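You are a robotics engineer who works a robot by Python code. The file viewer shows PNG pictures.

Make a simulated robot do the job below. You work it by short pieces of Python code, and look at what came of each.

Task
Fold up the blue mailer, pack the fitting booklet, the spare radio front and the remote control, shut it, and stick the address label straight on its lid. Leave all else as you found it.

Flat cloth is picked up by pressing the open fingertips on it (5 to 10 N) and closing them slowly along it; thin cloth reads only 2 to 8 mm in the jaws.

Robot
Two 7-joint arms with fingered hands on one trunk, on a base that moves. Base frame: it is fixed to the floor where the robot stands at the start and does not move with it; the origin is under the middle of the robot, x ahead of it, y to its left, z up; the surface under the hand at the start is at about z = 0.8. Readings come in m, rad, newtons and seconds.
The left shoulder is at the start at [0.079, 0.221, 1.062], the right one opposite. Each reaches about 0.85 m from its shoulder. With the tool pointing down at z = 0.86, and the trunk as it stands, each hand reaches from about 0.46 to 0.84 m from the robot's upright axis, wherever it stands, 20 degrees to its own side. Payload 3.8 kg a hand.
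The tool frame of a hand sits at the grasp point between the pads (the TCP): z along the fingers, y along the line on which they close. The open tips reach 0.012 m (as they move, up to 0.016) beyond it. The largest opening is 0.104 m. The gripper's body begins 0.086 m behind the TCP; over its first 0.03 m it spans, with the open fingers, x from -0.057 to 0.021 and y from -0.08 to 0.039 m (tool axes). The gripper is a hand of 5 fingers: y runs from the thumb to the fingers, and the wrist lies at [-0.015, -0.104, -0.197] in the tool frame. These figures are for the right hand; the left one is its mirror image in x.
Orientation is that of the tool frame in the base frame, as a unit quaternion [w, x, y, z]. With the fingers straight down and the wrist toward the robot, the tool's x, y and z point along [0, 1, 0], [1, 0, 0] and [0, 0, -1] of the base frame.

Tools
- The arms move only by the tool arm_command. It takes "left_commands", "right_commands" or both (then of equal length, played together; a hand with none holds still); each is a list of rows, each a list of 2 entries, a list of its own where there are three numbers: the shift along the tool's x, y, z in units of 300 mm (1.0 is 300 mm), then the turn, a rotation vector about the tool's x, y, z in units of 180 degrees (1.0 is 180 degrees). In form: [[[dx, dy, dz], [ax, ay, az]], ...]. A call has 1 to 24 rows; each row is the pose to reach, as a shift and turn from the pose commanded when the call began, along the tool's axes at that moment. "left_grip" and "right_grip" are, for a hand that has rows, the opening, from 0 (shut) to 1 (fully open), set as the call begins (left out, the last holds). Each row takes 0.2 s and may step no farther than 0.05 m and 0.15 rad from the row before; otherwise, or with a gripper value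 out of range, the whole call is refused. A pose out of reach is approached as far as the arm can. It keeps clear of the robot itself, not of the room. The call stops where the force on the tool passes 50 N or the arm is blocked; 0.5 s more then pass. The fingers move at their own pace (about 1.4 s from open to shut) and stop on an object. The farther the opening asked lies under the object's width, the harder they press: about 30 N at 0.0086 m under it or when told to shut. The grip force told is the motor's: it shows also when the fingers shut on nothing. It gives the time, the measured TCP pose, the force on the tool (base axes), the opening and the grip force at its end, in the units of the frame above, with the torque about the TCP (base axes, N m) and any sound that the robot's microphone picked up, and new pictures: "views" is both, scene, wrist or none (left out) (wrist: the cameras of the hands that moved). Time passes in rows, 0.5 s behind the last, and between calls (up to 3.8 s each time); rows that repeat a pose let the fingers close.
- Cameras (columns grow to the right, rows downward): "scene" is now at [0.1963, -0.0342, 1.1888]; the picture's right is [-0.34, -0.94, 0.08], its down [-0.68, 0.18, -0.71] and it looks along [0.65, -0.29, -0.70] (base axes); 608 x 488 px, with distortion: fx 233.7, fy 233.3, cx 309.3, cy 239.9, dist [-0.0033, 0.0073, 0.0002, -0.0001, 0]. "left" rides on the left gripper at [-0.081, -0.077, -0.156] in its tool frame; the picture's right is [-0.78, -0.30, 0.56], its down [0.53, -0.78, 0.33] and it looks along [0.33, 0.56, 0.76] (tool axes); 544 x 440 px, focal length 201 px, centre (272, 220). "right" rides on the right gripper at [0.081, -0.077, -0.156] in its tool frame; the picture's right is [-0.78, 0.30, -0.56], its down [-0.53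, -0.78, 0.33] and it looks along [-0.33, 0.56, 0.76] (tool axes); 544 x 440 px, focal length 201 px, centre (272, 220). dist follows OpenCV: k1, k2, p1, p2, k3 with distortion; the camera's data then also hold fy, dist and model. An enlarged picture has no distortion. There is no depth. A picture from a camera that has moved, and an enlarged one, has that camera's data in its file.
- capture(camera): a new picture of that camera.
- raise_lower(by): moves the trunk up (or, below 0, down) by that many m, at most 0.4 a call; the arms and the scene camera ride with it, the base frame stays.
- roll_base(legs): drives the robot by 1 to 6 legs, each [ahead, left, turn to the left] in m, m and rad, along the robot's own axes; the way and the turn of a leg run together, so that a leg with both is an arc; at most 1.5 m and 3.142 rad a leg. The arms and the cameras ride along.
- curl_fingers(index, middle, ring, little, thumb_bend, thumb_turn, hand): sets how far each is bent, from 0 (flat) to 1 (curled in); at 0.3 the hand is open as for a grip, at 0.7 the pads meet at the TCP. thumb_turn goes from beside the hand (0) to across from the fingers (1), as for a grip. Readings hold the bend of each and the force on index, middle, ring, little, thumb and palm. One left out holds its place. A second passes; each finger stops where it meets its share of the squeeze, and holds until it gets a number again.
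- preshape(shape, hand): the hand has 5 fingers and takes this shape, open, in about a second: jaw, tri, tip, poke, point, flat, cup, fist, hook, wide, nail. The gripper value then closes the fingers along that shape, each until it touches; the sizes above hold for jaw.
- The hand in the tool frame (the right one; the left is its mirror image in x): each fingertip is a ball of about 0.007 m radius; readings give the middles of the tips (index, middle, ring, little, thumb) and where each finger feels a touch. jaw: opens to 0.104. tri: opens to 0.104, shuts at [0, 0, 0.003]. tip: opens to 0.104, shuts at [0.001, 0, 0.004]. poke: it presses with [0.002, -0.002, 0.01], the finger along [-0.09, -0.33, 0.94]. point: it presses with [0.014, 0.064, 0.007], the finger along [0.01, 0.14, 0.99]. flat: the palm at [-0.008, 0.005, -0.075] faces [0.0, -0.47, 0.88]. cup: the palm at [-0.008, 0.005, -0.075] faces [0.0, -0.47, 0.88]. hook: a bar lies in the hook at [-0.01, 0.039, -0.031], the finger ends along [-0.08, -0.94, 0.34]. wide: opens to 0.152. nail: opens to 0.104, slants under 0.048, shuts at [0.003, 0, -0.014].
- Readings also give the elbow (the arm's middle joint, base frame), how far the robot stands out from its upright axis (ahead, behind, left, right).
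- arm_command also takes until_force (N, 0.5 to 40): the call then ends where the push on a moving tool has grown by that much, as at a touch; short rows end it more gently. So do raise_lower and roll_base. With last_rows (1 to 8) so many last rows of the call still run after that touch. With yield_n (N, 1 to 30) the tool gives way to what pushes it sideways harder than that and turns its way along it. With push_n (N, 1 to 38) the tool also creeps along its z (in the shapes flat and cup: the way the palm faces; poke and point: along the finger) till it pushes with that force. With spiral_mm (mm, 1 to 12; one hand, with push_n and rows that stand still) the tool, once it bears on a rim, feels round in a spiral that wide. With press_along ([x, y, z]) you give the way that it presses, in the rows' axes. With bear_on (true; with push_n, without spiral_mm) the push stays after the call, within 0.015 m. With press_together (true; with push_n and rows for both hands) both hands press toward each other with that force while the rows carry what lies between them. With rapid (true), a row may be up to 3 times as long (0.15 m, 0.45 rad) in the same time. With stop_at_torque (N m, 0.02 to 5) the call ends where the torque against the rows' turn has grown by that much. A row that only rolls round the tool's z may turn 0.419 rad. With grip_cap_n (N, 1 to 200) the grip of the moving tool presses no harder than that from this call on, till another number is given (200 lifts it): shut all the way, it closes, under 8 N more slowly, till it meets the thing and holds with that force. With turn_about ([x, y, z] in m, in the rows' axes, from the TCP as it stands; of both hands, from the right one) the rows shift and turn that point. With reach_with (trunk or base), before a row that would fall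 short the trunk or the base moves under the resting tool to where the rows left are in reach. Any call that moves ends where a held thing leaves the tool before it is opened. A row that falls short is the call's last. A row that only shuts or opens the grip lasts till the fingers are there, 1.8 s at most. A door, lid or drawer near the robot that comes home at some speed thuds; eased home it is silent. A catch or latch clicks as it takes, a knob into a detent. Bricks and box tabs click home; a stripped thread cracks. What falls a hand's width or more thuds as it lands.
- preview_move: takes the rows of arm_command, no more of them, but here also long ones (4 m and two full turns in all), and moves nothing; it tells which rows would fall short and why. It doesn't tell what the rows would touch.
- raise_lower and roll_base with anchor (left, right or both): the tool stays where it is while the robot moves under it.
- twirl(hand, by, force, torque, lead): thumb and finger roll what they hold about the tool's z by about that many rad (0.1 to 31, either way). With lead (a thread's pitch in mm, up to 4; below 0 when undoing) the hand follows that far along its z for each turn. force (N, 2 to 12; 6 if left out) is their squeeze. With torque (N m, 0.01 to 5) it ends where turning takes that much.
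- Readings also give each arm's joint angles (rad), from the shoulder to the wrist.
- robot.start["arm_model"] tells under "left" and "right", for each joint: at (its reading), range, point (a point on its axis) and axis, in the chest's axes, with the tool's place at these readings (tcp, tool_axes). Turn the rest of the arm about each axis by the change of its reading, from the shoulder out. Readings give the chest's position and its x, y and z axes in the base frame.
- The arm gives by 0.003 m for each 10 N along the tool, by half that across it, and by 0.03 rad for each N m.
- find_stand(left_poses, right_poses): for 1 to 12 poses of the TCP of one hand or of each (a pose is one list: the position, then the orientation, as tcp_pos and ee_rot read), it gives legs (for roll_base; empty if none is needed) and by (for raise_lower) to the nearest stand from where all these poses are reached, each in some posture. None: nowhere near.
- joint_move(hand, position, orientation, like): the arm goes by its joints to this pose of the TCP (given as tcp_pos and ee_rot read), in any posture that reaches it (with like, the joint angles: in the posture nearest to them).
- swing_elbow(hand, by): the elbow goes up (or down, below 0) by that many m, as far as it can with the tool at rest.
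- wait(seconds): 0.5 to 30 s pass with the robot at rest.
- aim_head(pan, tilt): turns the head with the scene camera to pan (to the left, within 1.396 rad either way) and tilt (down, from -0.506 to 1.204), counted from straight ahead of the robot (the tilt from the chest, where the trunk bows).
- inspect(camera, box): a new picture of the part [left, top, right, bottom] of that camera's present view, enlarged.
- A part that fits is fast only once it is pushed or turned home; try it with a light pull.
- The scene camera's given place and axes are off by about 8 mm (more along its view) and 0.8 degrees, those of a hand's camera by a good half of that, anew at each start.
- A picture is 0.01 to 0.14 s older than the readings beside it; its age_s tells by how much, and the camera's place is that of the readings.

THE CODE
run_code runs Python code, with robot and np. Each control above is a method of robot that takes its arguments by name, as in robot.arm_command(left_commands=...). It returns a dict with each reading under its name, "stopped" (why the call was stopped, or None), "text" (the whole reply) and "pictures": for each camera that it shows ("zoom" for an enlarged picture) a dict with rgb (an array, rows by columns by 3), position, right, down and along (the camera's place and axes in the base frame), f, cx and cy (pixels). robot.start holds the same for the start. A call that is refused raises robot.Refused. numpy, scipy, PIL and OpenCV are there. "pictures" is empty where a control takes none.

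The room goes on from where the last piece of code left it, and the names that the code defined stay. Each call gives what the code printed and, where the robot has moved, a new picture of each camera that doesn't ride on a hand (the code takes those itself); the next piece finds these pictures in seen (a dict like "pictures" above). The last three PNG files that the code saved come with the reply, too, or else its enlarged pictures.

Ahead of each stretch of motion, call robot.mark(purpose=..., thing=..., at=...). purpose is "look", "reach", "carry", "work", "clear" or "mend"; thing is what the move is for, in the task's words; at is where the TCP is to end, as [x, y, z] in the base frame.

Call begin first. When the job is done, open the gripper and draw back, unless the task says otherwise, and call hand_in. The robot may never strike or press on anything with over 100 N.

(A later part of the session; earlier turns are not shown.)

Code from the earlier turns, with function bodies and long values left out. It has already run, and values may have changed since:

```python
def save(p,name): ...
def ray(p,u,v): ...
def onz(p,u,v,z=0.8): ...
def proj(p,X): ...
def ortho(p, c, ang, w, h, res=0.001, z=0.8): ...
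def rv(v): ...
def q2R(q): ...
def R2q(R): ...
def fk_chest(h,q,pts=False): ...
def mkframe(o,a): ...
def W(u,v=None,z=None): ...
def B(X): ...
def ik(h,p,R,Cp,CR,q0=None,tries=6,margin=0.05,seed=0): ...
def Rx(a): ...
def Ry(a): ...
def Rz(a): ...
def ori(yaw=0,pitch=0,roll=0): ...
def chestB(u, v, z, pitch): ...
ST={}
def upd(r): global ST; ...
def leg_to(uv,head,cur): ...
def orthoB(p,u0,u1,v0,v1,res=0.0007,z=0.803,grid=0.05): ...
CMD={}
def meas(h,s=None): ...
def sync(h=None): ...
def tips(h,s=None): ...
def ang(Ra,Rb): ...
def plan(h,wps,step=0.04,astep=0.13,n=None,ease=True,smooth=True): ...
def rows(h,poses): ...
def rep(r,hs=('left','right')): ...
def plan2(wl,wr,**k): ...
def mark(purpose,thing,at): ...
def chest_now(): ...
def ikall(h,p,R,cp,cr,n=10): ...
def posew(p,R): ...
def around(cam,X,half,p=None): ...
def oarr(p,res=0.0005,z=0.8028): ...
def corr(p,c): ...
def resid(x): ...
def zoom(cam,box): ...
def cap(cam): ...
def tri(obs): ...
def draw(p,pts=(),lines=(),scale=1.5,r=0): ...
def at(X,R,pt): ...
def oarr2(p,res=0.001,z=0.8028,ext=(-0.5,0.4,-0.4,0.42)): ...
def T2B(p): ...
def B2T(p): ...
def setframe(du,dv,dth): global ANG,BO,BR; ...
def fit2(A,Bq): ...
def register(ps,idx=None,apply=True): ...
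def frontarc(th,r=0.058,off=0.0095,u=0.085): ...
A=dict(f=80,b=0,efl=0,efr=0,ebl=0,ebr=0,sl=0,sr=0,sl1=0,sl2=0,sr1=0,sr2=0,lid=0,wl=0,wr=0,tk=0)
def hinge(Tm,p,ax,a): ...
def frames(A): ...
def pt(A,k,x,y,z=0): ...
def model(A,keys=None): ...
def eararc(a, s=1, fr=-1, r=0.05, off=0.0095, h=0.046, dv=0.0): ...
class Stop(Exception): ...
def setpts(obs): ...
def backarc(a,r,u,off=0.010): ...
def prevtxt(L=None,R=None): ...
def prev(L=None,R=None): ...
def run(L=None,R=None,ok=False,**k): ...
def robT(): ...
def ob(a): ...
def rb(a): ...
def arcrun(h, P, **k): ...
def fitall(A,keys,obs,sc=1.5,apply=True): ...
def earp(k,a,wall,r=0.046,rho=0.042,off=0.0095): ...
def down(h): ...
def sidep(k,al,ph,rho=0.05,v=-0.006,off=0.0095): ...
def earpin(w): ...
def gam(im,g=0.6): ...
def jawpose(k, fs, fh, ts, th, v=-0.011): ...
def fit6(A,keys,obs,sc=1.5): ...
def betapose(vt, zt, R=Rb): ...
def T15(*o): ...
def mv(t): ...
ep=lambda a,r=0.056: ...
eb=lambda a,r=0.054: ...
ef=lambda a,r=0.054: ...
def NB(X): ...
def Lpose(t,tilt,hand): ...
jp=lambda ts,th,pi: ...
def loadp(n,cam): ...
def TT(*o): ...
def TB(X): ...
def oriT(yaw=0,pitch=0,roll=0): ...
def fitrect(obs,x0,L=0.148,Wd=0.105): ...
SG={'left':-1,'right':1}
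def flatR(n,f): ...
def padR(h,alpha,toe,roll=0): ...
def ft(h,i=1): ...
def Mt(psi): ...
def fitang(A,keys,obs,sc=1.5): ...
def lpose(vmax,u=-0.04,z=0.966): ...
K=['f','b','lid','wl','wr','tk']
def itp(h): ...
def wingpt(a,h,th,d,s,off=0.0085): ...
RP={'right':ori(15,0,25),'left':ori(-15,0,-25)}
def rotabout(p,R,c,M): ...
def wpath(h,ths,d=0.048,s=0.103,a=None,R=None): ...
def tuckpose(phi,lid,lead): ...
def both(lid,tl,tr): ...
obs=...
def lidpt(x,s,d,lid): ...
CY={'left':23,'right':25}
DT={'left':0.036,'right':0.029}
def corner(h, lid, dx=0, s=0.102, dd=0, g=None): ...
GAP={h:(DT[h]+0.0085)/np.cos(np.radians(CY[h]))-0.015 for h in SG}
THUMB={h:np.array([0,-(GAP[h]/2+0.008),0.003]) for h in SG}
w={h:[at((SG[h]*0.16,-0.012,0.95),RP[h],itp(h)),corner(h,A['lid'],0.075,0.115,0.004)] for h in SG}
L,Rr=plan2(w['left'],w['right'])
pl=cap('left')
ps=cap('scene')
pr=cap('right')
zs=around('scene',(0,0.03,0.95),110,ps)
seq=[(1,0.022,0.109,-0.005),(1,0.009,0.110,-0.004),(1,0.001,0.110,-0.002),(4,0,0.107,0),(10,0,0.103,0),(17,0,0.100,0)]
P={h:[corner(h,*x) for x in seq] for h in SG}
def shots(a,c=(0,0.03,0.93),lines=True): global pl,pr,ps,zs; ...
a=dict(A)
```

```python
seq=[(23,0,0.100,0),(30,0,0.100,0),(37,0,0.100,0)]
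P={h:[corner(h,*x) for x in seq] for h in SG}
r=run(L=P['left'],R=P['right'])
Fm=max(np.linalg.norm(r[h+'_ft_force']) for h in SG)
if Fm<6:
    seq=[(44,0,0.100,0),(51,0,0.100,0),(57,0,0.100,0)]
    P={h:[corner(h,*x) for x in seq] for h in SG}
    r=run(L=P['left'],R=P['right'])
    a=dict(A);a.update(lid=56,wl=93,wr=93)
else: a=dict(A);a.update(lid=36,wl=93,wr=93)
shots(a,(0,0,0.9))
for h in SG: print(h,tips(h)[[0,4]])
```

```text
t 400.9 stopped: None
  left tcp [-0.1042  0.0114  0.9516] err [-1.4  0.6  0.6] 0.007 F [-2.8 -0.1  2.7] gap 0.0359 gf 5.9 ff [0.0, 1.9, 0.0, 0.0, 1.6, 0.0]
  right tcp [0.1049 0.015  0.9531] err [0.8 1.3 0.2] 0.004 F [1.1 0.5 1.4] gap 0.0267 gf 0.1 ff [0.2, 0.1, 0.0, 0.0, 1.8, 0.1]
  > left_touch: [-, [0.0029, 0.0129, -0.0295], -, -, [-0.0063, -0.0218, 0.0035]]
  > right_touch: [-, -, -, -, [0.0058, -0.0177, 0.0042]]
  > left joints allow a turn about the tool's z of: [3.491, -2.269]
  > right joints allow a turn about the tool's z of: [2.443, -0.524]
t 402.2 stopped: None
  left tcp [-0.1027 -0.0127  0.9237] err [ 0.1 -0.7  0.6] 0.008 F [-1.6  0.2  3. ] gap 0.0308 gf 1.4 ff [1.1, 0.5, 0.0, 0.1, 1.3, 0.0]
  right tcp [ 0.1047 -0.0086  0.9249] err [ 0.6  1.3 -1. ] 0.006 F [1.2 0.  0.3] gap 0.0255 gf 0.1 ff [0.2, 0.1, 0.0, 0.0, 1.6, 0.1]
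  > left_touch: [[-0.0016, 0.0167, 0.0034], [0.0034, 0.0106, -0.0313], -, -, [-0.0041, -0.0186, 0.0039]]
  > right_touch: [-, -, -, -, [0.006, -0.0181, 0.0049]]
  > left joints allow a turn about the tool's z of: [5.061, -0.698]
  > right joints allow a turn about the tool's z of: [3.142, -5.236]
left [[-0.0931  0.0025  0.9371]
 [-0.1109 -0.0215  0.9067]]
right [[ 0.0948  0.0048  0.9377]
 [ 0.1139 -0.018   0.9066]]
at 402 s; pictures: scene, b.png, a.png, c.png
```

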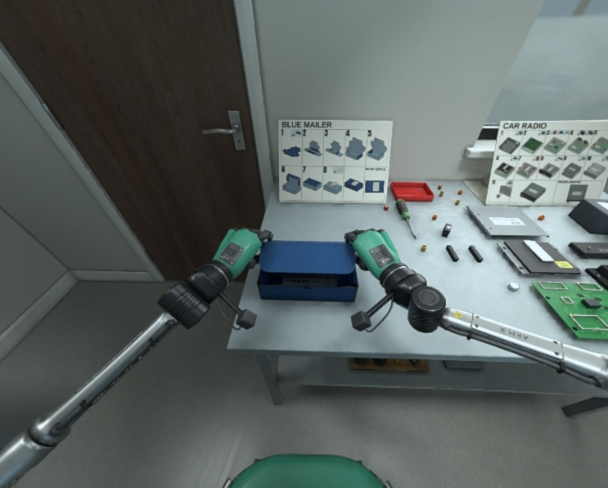

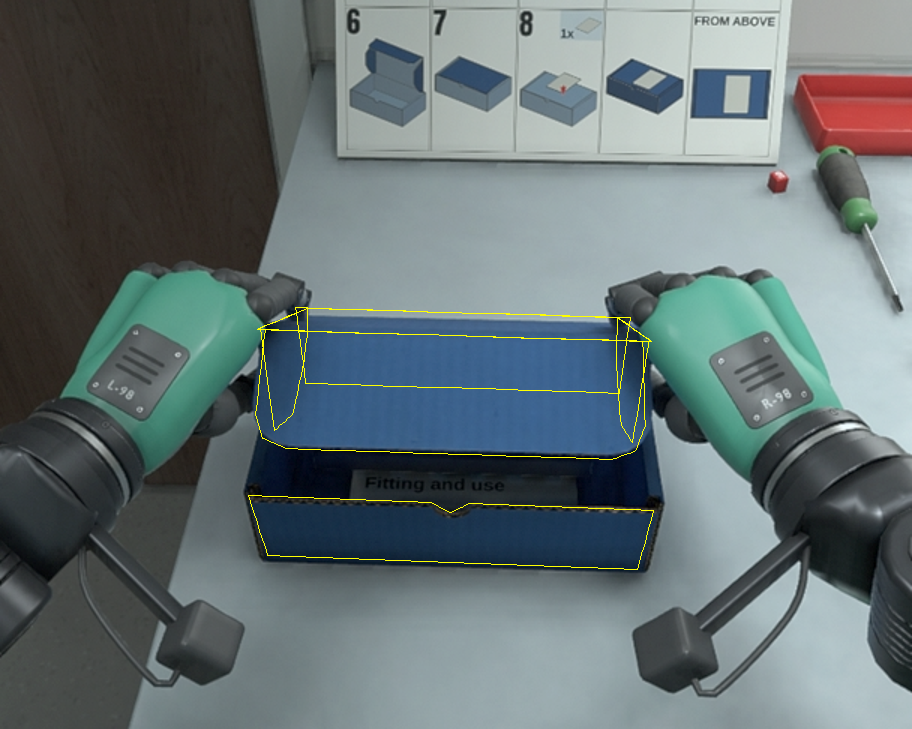

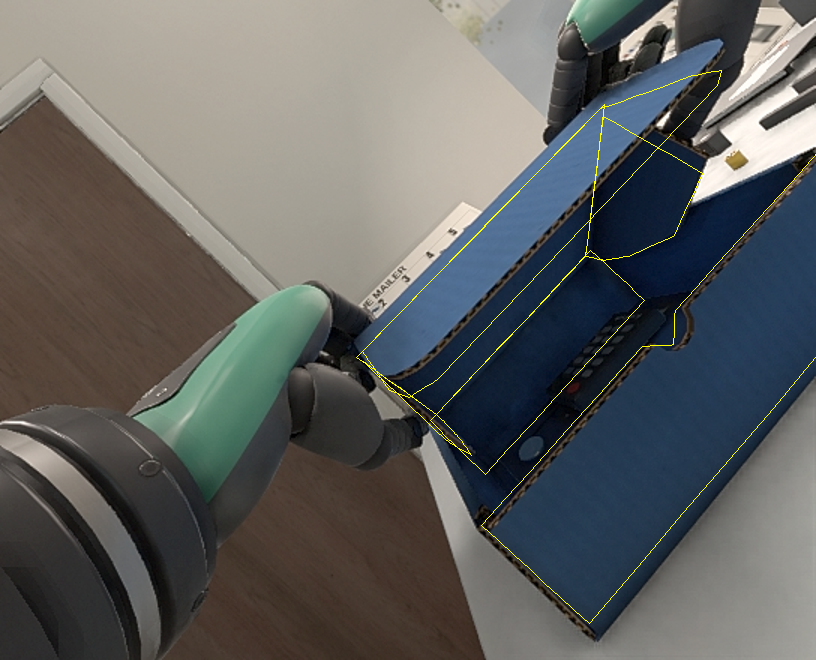

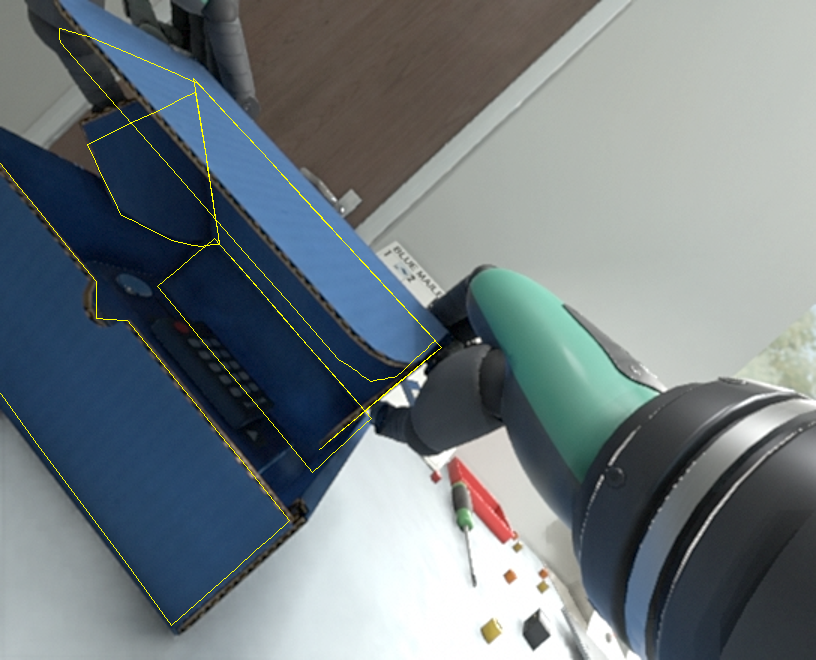

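```python
gam(draw(zs),0.7).save('b.png');gam(draw(pl),0.7).save('a.png');gam(draw(pr),0.7).save('c.png')
```

```text
at 402 s; pictures: b.png, a.png, c.png
```

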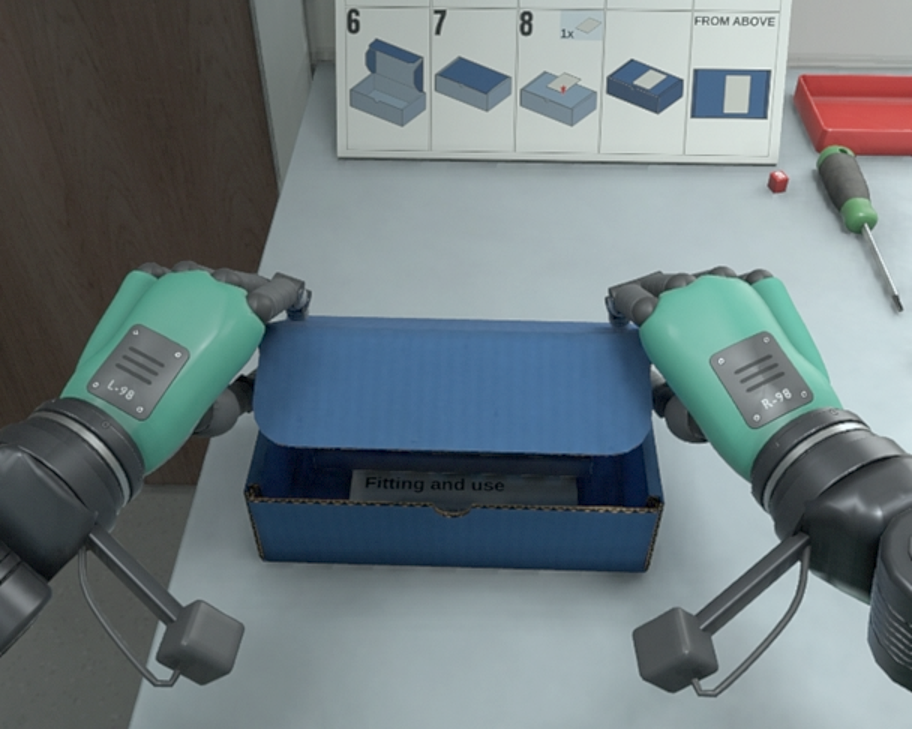

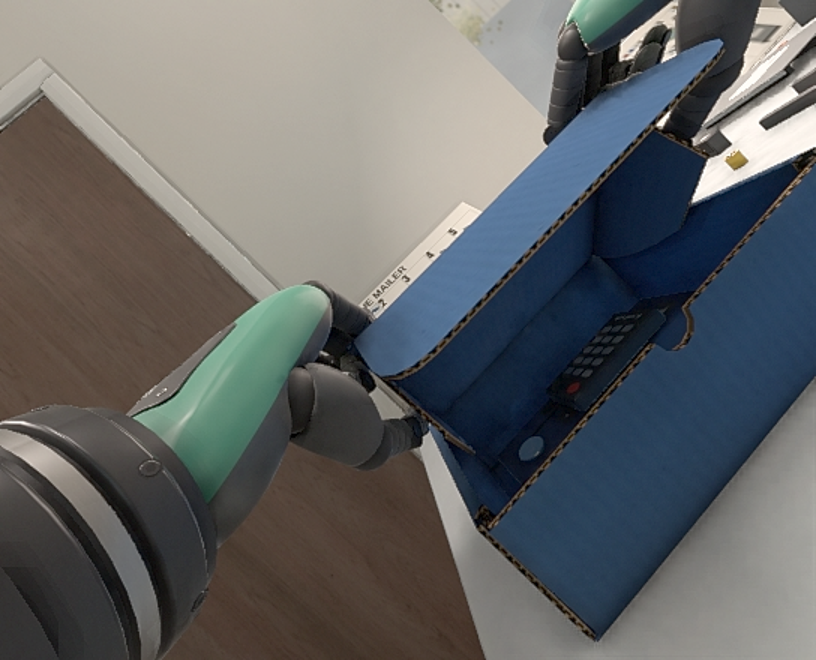

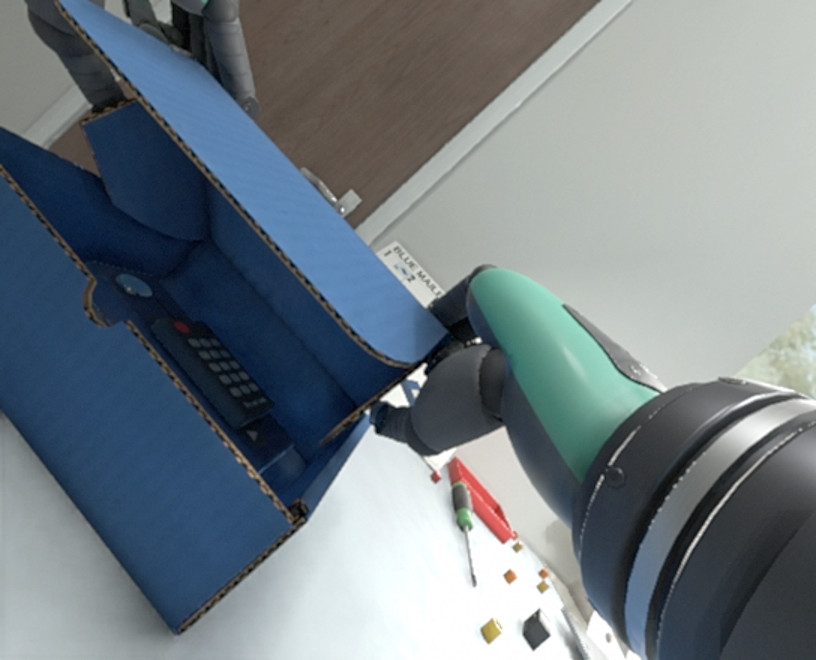

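```python
obs=[(zs,254,499,'f',-115,-144.5),(zs,654,511,'f',115,-144.5),(zs,265,560,'base',-116,-75),(zs,643,572,'base',116,-75),(zs,290,446,'tk',-84,353),(zs,612,456,'tk',84,353),(zs,255,412,'tk',-102,335),(zs,651,422,'tk',102,335),
(pl,492,529,'f',-115,-144.5),(pl,597,638,'base',-116,-75),(pl,704,154,'wr',168.5,259),(pl,680,231,'wr',168.5,208),(pl,594,256,'lid',106.5,145),(pl,356,346,'lid',-106.5,288.5),(pl,722,50,'tk',84,353),(pl,422,360,'tk',-84,353),
(pr,295,520,'f',115,-144.5),(pr,179,631,'base',116,-75),(pr,84,123,'wl',-168.5,259),(pr,113,203,'wl',-168.5,208),(pr,446,335,'lid',106.5,288.5),(pr,358,341,'tk',84,353),(pr,206,239,'lid',-106.5,145)]
A.update(wl=92,wr=92,lid=53)
fitall(A,['lid','wl','wr','tk','f','b'],obs)
gam(draw(zs,lines=model(A,K)),0.8).save('b.png');gam(draw(pl,lines=model(A,K)),0.75).save('a.png');gam(draw(pr,lines=model(A,K)),0.75).save('c.png')
hinge0=pt(A,'lid',0,0.145);print(hinge0,pt(A,'f',0,-0.1445),pt(A,'tk',0,0.353))
Fi=np.linalg.inv(frames(A)['lid'])
for h in SG: print(h,[(Fi@np.r_[t,1])[:3] for t in tips(h)[[0,4]]])
```

```text
[-0.1 -1.6  0.8] {'lid': 41.0, 'wl': 99.9, 'wr': 98.2, 'tk': 68.5, 'f': 85.0, 'b': 96.7} res mm [-2.6  0.5  1.  -0.8  0.8  1.  -1.3 -0.6 -3.3  1.3  2.3  0.1 -1.6  0.7 -0.   0.1 -2.7 -0.7 -0.5 -2.  -0.4  0.1 -0.3 -2.4 -0.4 -1.9 -6.6 -0.1 -1.3
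  0.3  0.6 -0.6 -1.   0.7 -2.4  0.1 -0.6  0.3 -0.5  1.4  4.5  0.7  0.4  0.1  0.9 -0.8]
box in table frame [-0.1144  0.0122] -0.20334823499844493
[0.     0.0657 0.8719] [ 0.     -0.0801  0.8716] [ 0.     -0.0983  0.94  ]
left [array([-0.0929,  0.2335, -0.0077]), array([-0.1111,  0.2305,  0.0308])]
right [array([ 0.095 ,  0.2341, -0.0078]), array([0.1137, 0.2303, 0.0308])]
at 402 s; pictures: b.png, a.png, c.png
```

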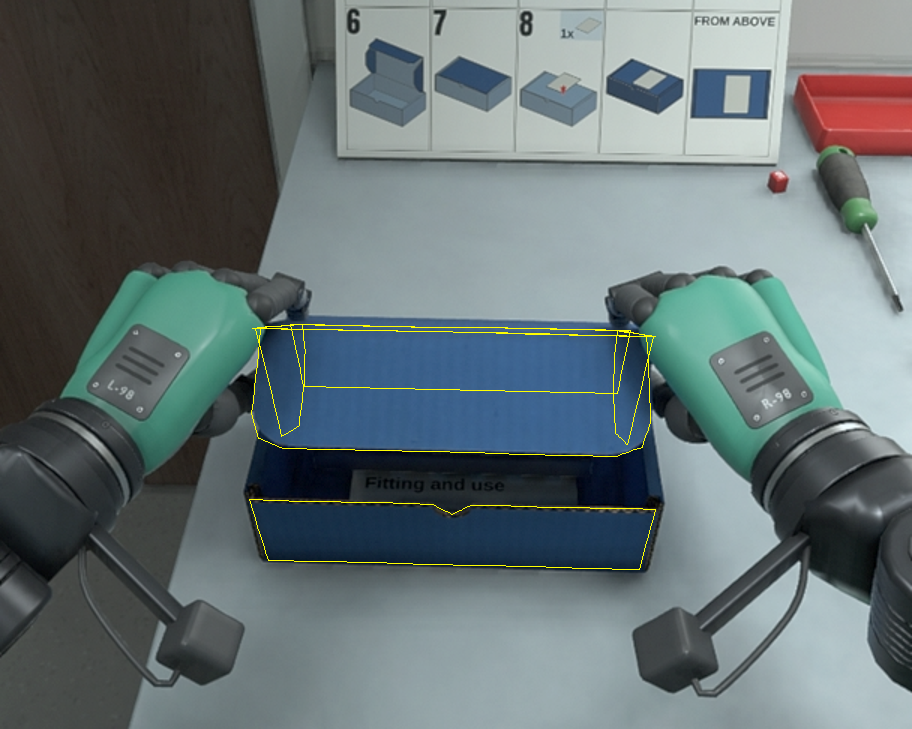

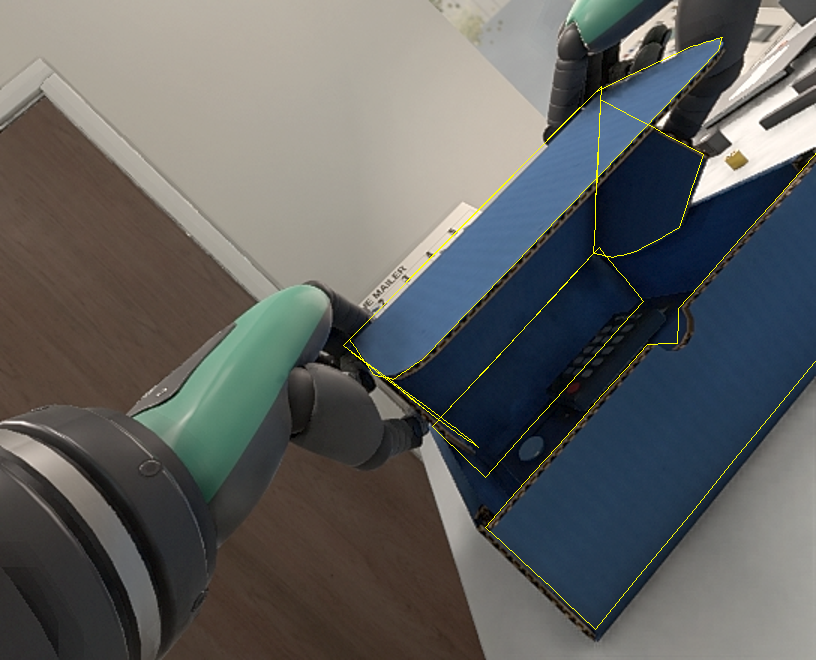

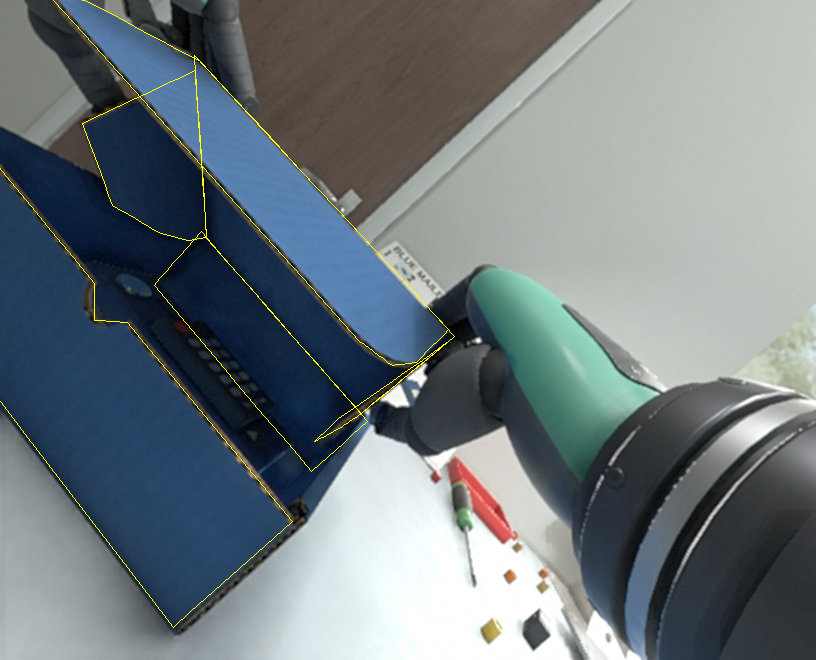

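```python
GT=0.041;IX=np.array([0.0003,GT/2+0.0068,0.0045]);TH=np.array([0.0008,-(GT/2+0.008),0.003])
def fc(lam,gam_,b=86.4,s=0.124,u=0.02,lift=0):
    a=dict(A);a.update(b=b,lid=180-b-lam)
    return at(pt(a,'lid',u,0.145+s,-0.0085-lift),ori(0,gam_-lam),IX)
def tuckinfo(lam,gam_,b=86.4,s=0.124):
    p,R=fc(lam,gam_,b,s);T=p+R@TH;a=dict(A);a.update(b=b,lid=180-b-lam)
    q=(np.linalg.inv(frames(a)['lid'])@np.r_[T,1])[:3];ds,d=q[1]-0.2885,q[2]
    phi=np.degrees(np.arctan2(d,ds)+np.arcsin(0.0093/np.hypot(d,ds)));a['tk']=max(phi,68)
    rim=pt(a,'f',0,-0.1445)
    return dict(lam=lam,g=gam_,phi=round(phi,1),lever=round(np.hypot(d,ds)*1000),tip=np.round((pt(a,'tk',0,0.353)-rim)[1:]*1000,1),thumb=np.round((T-rim)[1:]*1000,1))
lam0=180-A['b']-A['lid'];print(lam0)
SEQ=[(41,44,95),(38.5,50,92),(36,56,89),(33,61,87),(30,65,86.4),(27,66,86.4),(24,66,86.4),(21.5,65,86.4),(19.5,57,86.4),(16,47,87),(11,37,88),(6,29,89),(1,22,90)]
for x in [(lam0,37,A['b'])]+SEQ: print(tuckinfo(*x))
pR,RR=CMD['right']
land=fc(lam0,37,A['b'])
wr=[(pR+[0.024,0.0,0.012],RR),(pR+[0.02,-0.01,0.065],Rx(35)@ori(18,0,9)),(land[0]+[0.03,0,0.035],ori(5,5,2)),fc(lam0,37,A['b'],lift=0.012),land]
PR=plan('right',wr)
print(prevtxt(R=PR+[fc(*x) for x in SEQ]))
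```

```text
42.316587917099795
{'lam': np.float64(42.316587917099795), 'g': 37, 'phi': np.float64(57.9), 'lever': 35, 'tip': array([-18.4,  68.9]), 'thumb': array([ 4.4, 96.7])}
{'lam': 41, 'g': 44, 'phi': np.float64(68.2), 'lever': 36, 'tip': array([-17.7,  65.1]), 'thumb': array([ 4.1, 86.8])}
{'lam': 38.5, 'g': 50, 'phi': np.float64(76.6), 'lever': 38, 'tip': array([-11.4,  50.3]), 'thumb': array([ 4.9, 74.9])}
{'lam': 36, 'g': 56, 'phi': np.float64(84.4), 'lever': 39, 'tip': array([-3.5, 36.9]), 'thumb': array([ 7.1, 62.8])}
{'lam': 33, 'g': 61, 'phi': np.float64(90.6), 'lever': 41, 'tip': array([ 3. , 24.3]), 'thumb': array([ 8.5, 50.5])}
{'lam': 30, 'g': 65, 'phi': np.float64(95.4), 'lever': 42, 'tip': array([ 7.4, 13.7]), 'thumb': array([ 8.9, 39.2])}
{'lam': 27, 'g': 66, 'phi': np.float64(96.5), 'lever': 42, 'tip': array([8.2, 5.3]), 'thumb': array([ 7.7, 30.5])}
{'lam': 24, 'g': 66, 'phi': np.float64(96.5), 'lever': 42, 'tip': array([ 8.1, -2.5]), 'thumb': array([ 6.3, 22.6])}
{'lam': 21.5, 'g': 65, 'phi': np.float64(95.4), 'lever': 42, 'tip': array([ 7.2, -8.7]), 'thumb': array([ 4.8, 16.7])}
{'lam': 19.5, 'g': 57, 'phi': np.float64(85.7), 'lever': 39, 'tip': array([ -2.7, -10.5]), 'thumb': array([-0.6, 17.3])}
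{'lam': 16, 'g': 47, 'phi': np.float64(72.4), 'lever': 37, 'tip': array([-15.7, -13.5]), 'thumb': array([-7.6, 15.6])}
{'lam': 11, 'g': 37, 'phi': np.float64(57.9), 'lever': 35, 'tip': array([-19.4, -26. ]), 'thumb': array([-14.3,   9.6])}
{'lam': 6, 'g': 29, 'phi': np.float64(45.4), 'lever': 35, 'tip': array([-17.6, -41.2]), 'thumb': array([-19. ,   1.7])}
{'lam': 1, 'g': 22, 'phi': np.float64(34.2), 'lever': 35, 'tip': array([-14.5, -56.1]), 'thumb': array([-22.3,  -7.2])}
every row is in reach
at 402 s; pictures: scene
```

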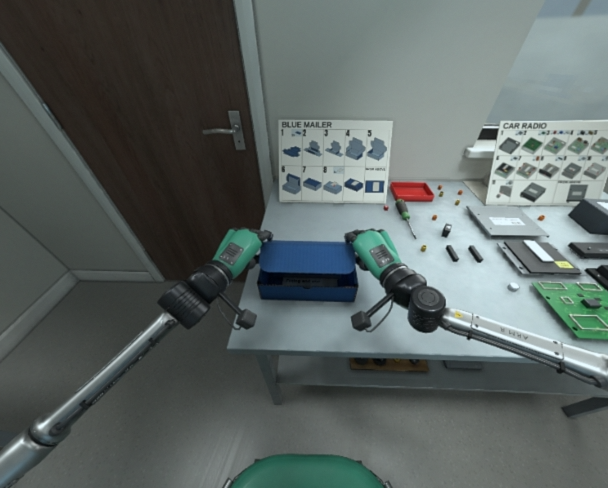

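```python
land=fc(lam0-0.5,41,A['b'])
wr=[(pR+[0.024,0.0,0.012],RR),(pR+[0.02,-0.01,0.065],Rx(35)@ori(18,0,9)),(land[0]+[0.03,0,0.035],ori(5,7,2)),fc(lam0,41,A['b'],lift=0.012),land]
mark('reach','blue mailer tuck flap',land[0])
arcrun('right',plan('right',wr),rg=GT/0.104)
shots(A,(0,0,0.9))
print(tips('right')[[0,4]],ST['right_fingertips'],tips('left')[[0,4]])
```

```text
t 404.7 stopped: None
  left tcp [-0.1038 -0.009   0.9228] err [-1.   0.  -0.3] 0.005 F [-1.6  0.3  2. ] gap 0.0308 gf 0.7 ff [0.9, 0.0, 0.1, 0.1, 1.5, 0.0]
  right tcp [ 0.0213 -0.0447  0.9644] err [ 1.   3.6 -1.4] 0.002 F [-0.3 -0.5  0.6] gap 0.0393 gf 0.1 ff [0.1, 0.0, 0.0, 0.0, 0.7, 0.0]
  > left_touch: [[-0.0019, 0.0164, 0.0037], -, -, -, [-0.0051, -0.0186, 0.0036]]
  > right_touch: [-, -, -, -, [-0.0006, -0.0259, 0.0102]]
  > right joints allow a turn about the tool's z of: [2.094, -3.665]
[[ 0.0208 -0.0168  0.9598]
 [ 0.0211 -0.0731  0.9626]] [[0.0006, 0.028, 0.0042], [-0.0095, -0.0026, -0.0466], [-0.0251, -0.0067, -0.0564], [-0.0357, -0.0075, -0.0624], [0.0002, -0.0283, 0.0022]] [[-0.0938  0.0064  0.9369]
 [-0.1131 -0.0183  0.9041]]
at 405 s; pictures: scene, b.png, a.png, c.png
```

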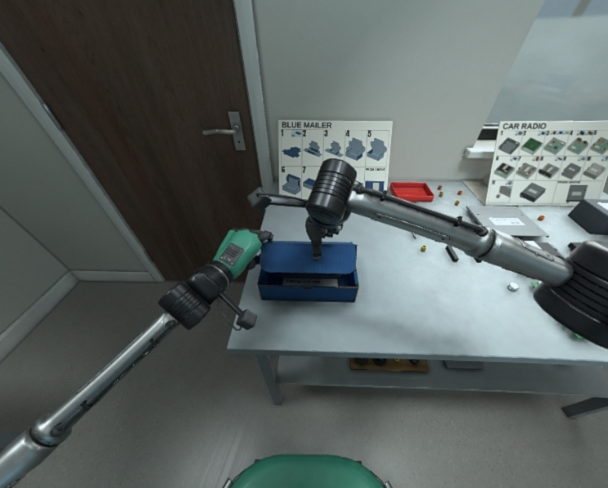

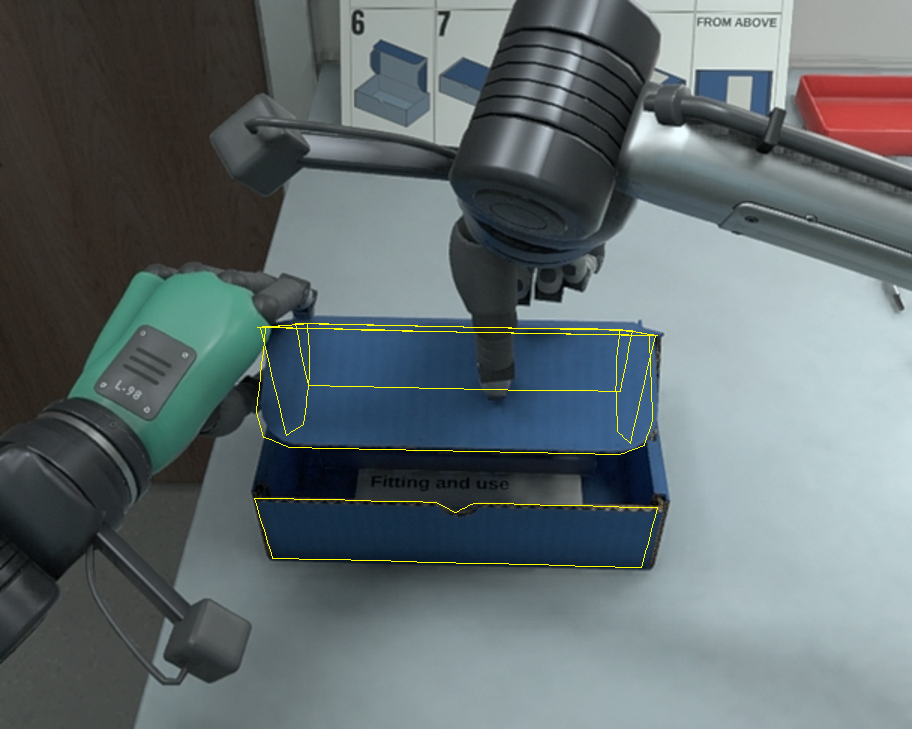

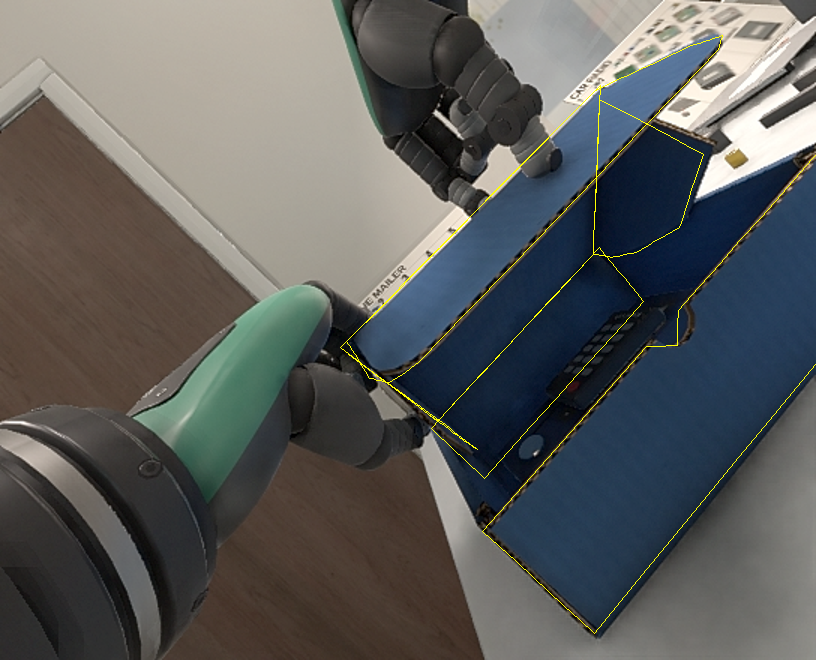

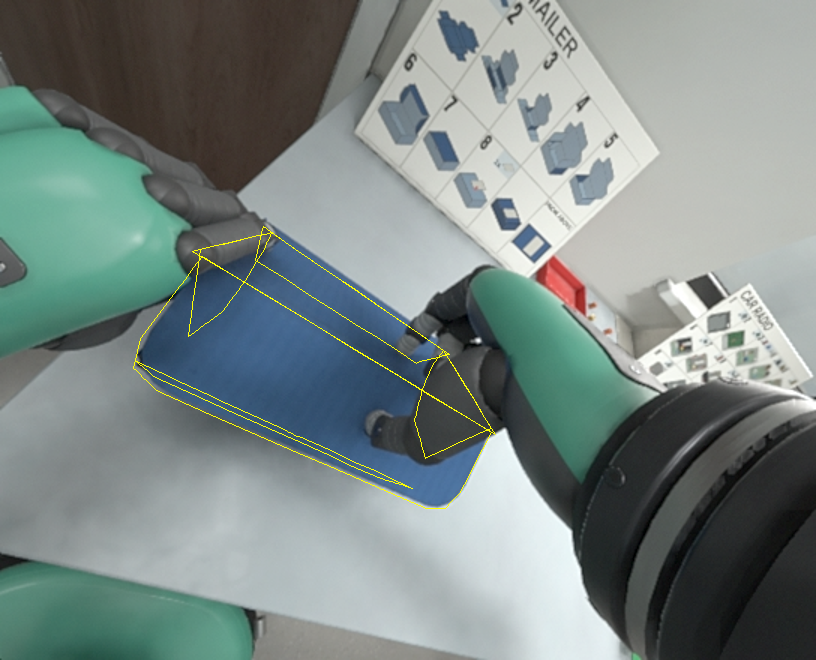

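```python
setframe(0.0015,0,0);sync()
IXL=np.array(ST['left_fingertips'][0]);IXL=np.array([0.0009,0.0238,0.0045]);RLr=ori(-15,0,-25)
pL,RLc=CMD['left']
tg=at((-0.1165,-0.03,0.8845),RLr,IXL)
mark('reach','blue mailer side wall',tg[0])
P=plan('left',[(pL+[-0.022,0.002,0.008],RLc),at((-0.135,-0.008,0.93),Rx(25)@ori(-19,0,-18),IXL),at((-0.122,-0.028,0.898),RLr,IXL),tg],step=0.03)
arcrun('left',P,lg=0.32)
print(tips('left')[[0,4]],tips('right')[[0,4]])
ps=cap('scene');zz=around('scene',tips('left')[0],35,ps);gam(draw(zz,pts=[tips('left')[0]],lines=model(A,['sl1'])),0.7).save('a.png')
pl=cap('left');zz=around('left',tips('left')[0],90,pl);gam(draw(zz,pts=[tips('left')[0]],lines=model(A,['sl1'])),0.7).save('b.png')
gam(draw(pl,lines=model(A,K)),0.7).save('c.png')
```

```text
box in table frame [-0.1129  0.0122] -0.20334823499844493
t 407.3 stopped: None
  left tcp [-0.1219 -0.0524  0.8905] err [1.8 0.3 1.5] 0.003 F [-1.2  0.3  1.2] gap 0.0339 gf 0.1 ff [0.8, 0.0, 0.1, 0.0, 0.0, 0.0]
  right tcp [ 0.0194 -0.0445  0.9642] err [-0.4  0.3 -0.2] 0.004 F [-0.2  0.2  1. ] gap 0.0394 gf 0.1 ff [0.0, 0.1, 0.0, 0.0, 0.7, 0.0]
  > left_touch: [[-0.0054, 0.0252, 0.0078], -, -, -, -]
  > right_touch: [-, -, -, -, [0.0001, -0.0263, 0.0101]]
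  > left joints allow a turn about the tool's z of: [3.142, -2.618]
[[-0.1141 -0.0309  0.8869]
 [-0.1267 -0.0757  0.8874]] [[ 0.0188 -0.0165  0.9596]
 [ 0.0188 -0.0733  0.9617]]
at 407 s; pictures: scene, a.png, b.png, c.png
```

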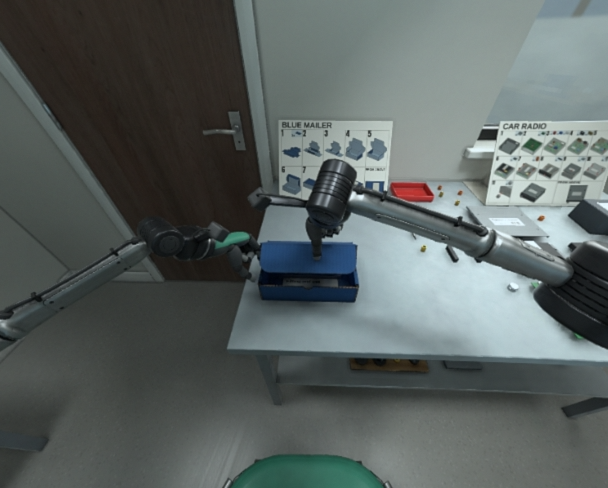

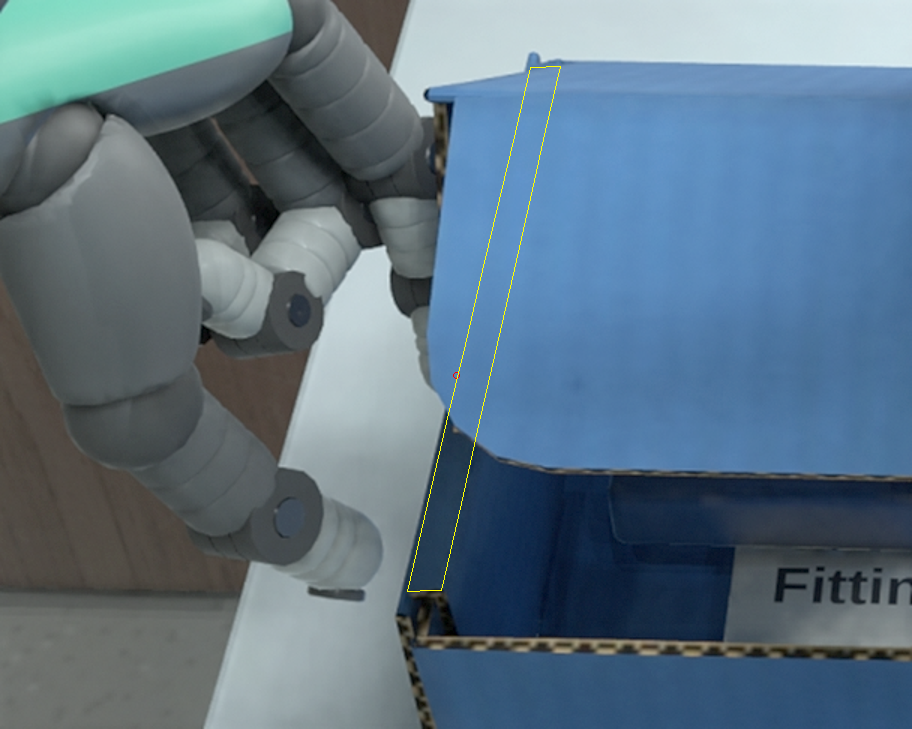

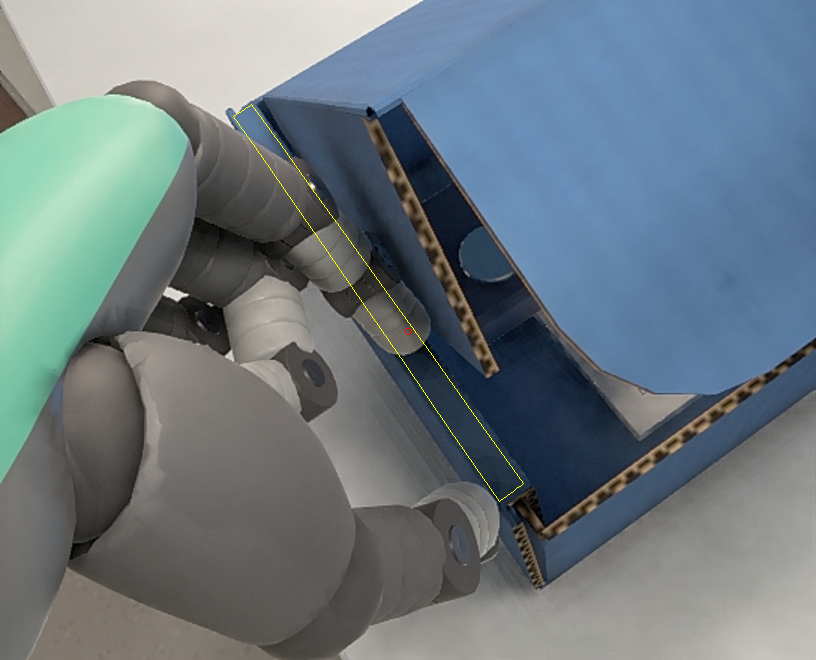

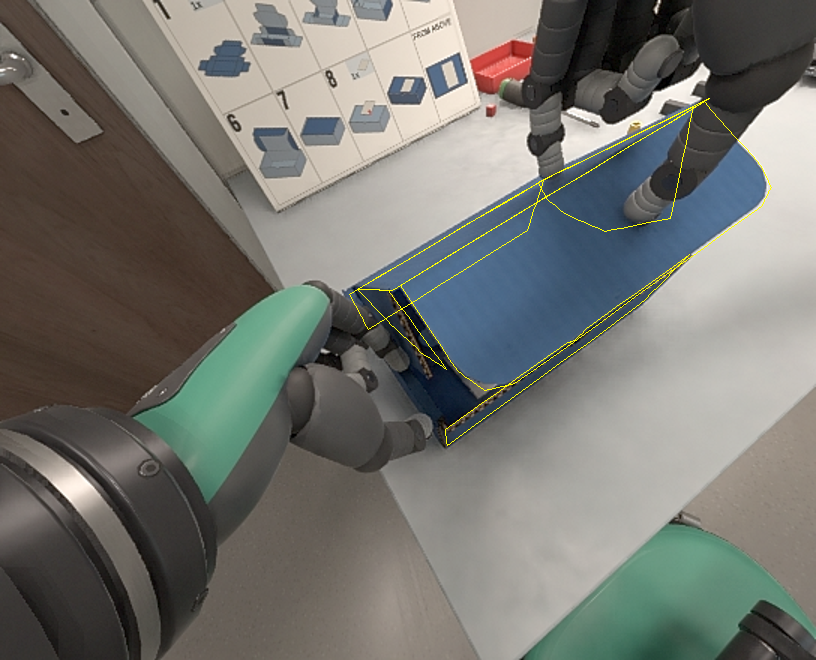

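```python
pL,RLc=CMD['left']
mark('work','blue mailer side wall',pL+[-0.002,0,-0.008])
run(L=[(pL+[-0.002,0,-0.006],RLc)],quiet=True)
run(L=[CMD['left']]*3,push_n=12,bear_on=True,press_along=down('left'))
print(tips('left')[[0,4]])
if ST['left_ft_force'][2]>5 and tips('left')[0][2]>0.876:
    mark('work','blue mailer tuck flap',fc(1,22,90)[0])
    run(R=[fc(*x) for x in SEQ[:6]])
    a=dict(A);a.update(b=86.4,lid=180-86.4-27,tk=96.5,wl=90,wr=88);shots(a,(0,0,0.9))
    print(tips('right')[[0,4]],tips('left')[0])
```

```text
t 408.9 stopped: None
  left tcp [-0.1233 -0.0512  0.8859] err [2.4 1.5 2.9] 0.017 F [ 0.3 -0.8  9.1] gap 0.0342 gf 0.0 ff [9.4, 0.1, 0.0, 0.1, 0.0, 0.1]
  right tcp [ 0.0197 -0.0451  0.9646] err [-0.2 -0.4  0.2] 0.004 F [-1.6  0.1  1.2] gap 0.0395 gf 0.1 ff [0.0, 0.1, 0.1, 0.0, 1.0, 0.1]
  > left_touch: [[0.003, 0.0232, 0.0112], -, -, -, -]
  > right_touch: [-, -, -, -, [-0.0001, -0.0248, 0.0087]]
  > left joints allow a turn about the tool's z of: [2.967, -2.793]
[[-0.1164 -0.0308  0.8835]
 [-0.1281 -0.0745  0.8825]]
t 410.5 stopped: None
  left tcp [-0.1248 -0.0523  0.8878] err [-1.5 -1.1  1.9] 0.006 F [-2.1 -1.9 14. ] gap 0.0313 gf 0.0 ff [12.8, 0.0, 0.1, 0.0, 0.0, 0.0]
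  right tcp [ 0.0195 -0.0576  0.9224] err [-0.8 -5.4 -0. ] 0.003 F [ 0.7 -3.5  2.6] gap 0.0416 gf 0.1 ff [0.0, 0.1, 0.1, 0.1, 4.2, 0.1]
  > left_touch: [[0.0036, 0.0264, 0.012], -, -, -, -]
  > right_touch: [-, -, -, -, [-0.0018, -0.0259, 0.0089]]
  > right joints allow a turn about the tool's z of: [1.571, -1.92]
[[ 0.0189 -0.0332  0.9367]
 [ 0.0203 -0.078   0.9031]] [-0.1168 -0.0291  0.8849]
at 411 s; pictures: scene, b.png, a.png, c.png
```

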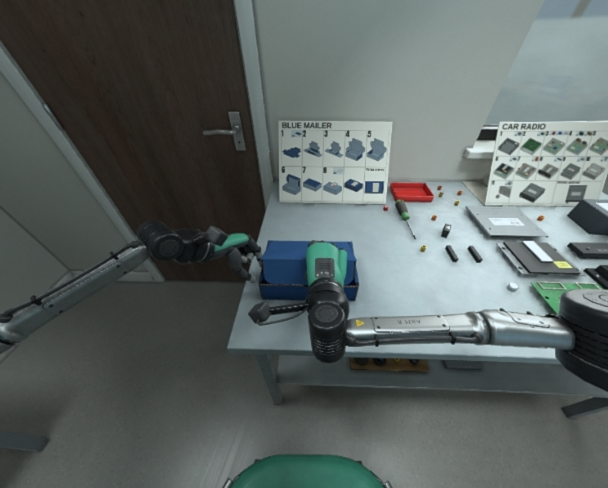

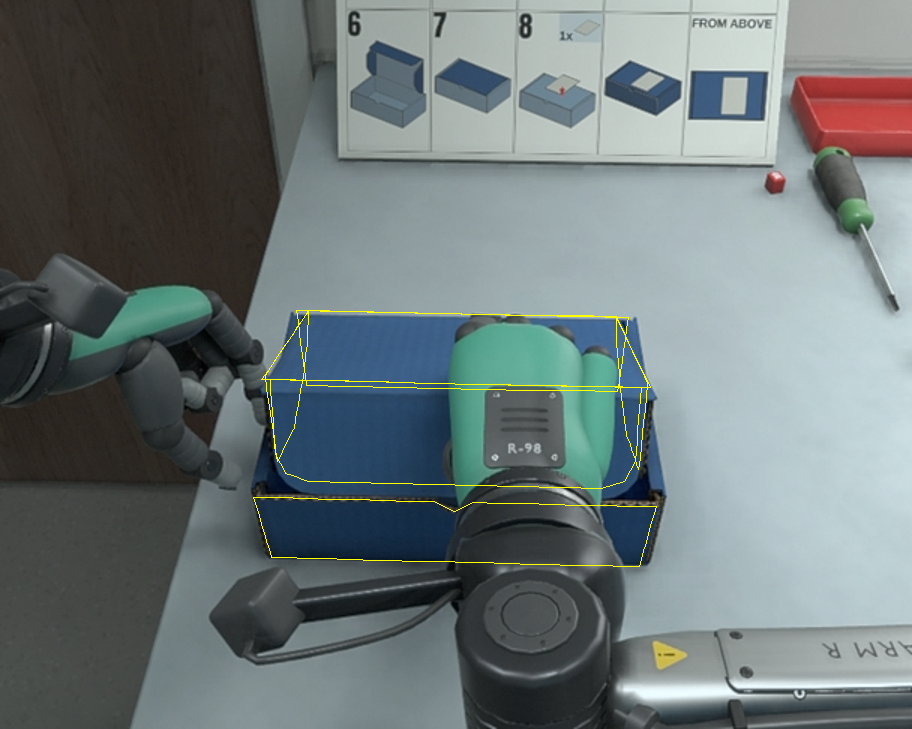

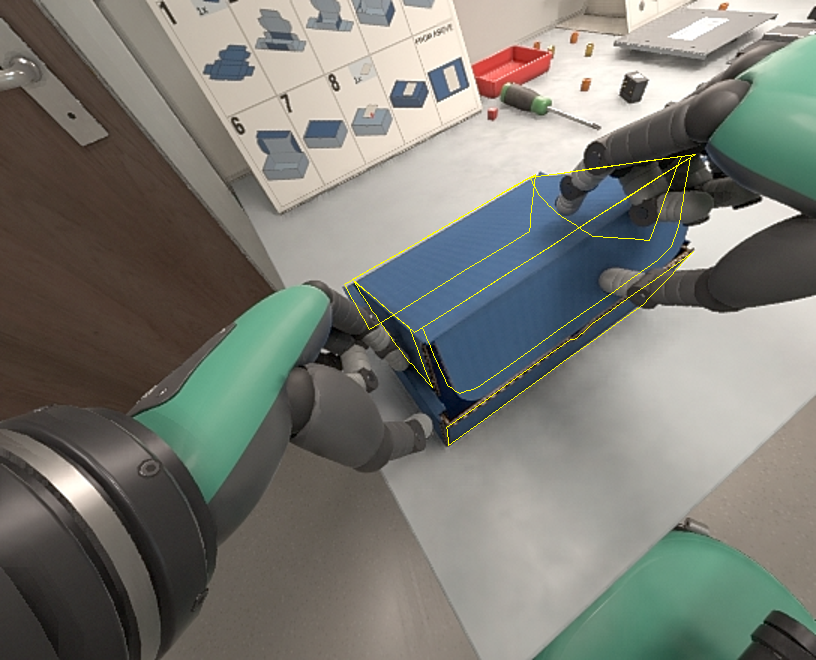

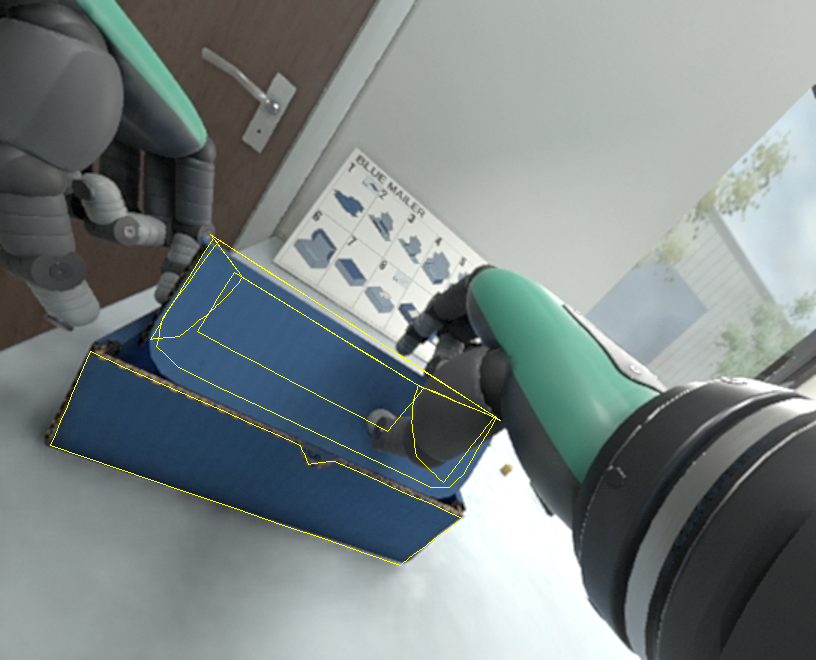

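```python
zz=around('left',(-0.04,-0.075,0.875),75,pl);gam(draw(zz),0.7).save('a.png')
zz=around('right',(-0.02,-0.075,0.875),110,pr);gam(draw(zz),0.7).save('b.png')
```

```text
at 411 s; pictures: a.png, b.png
```

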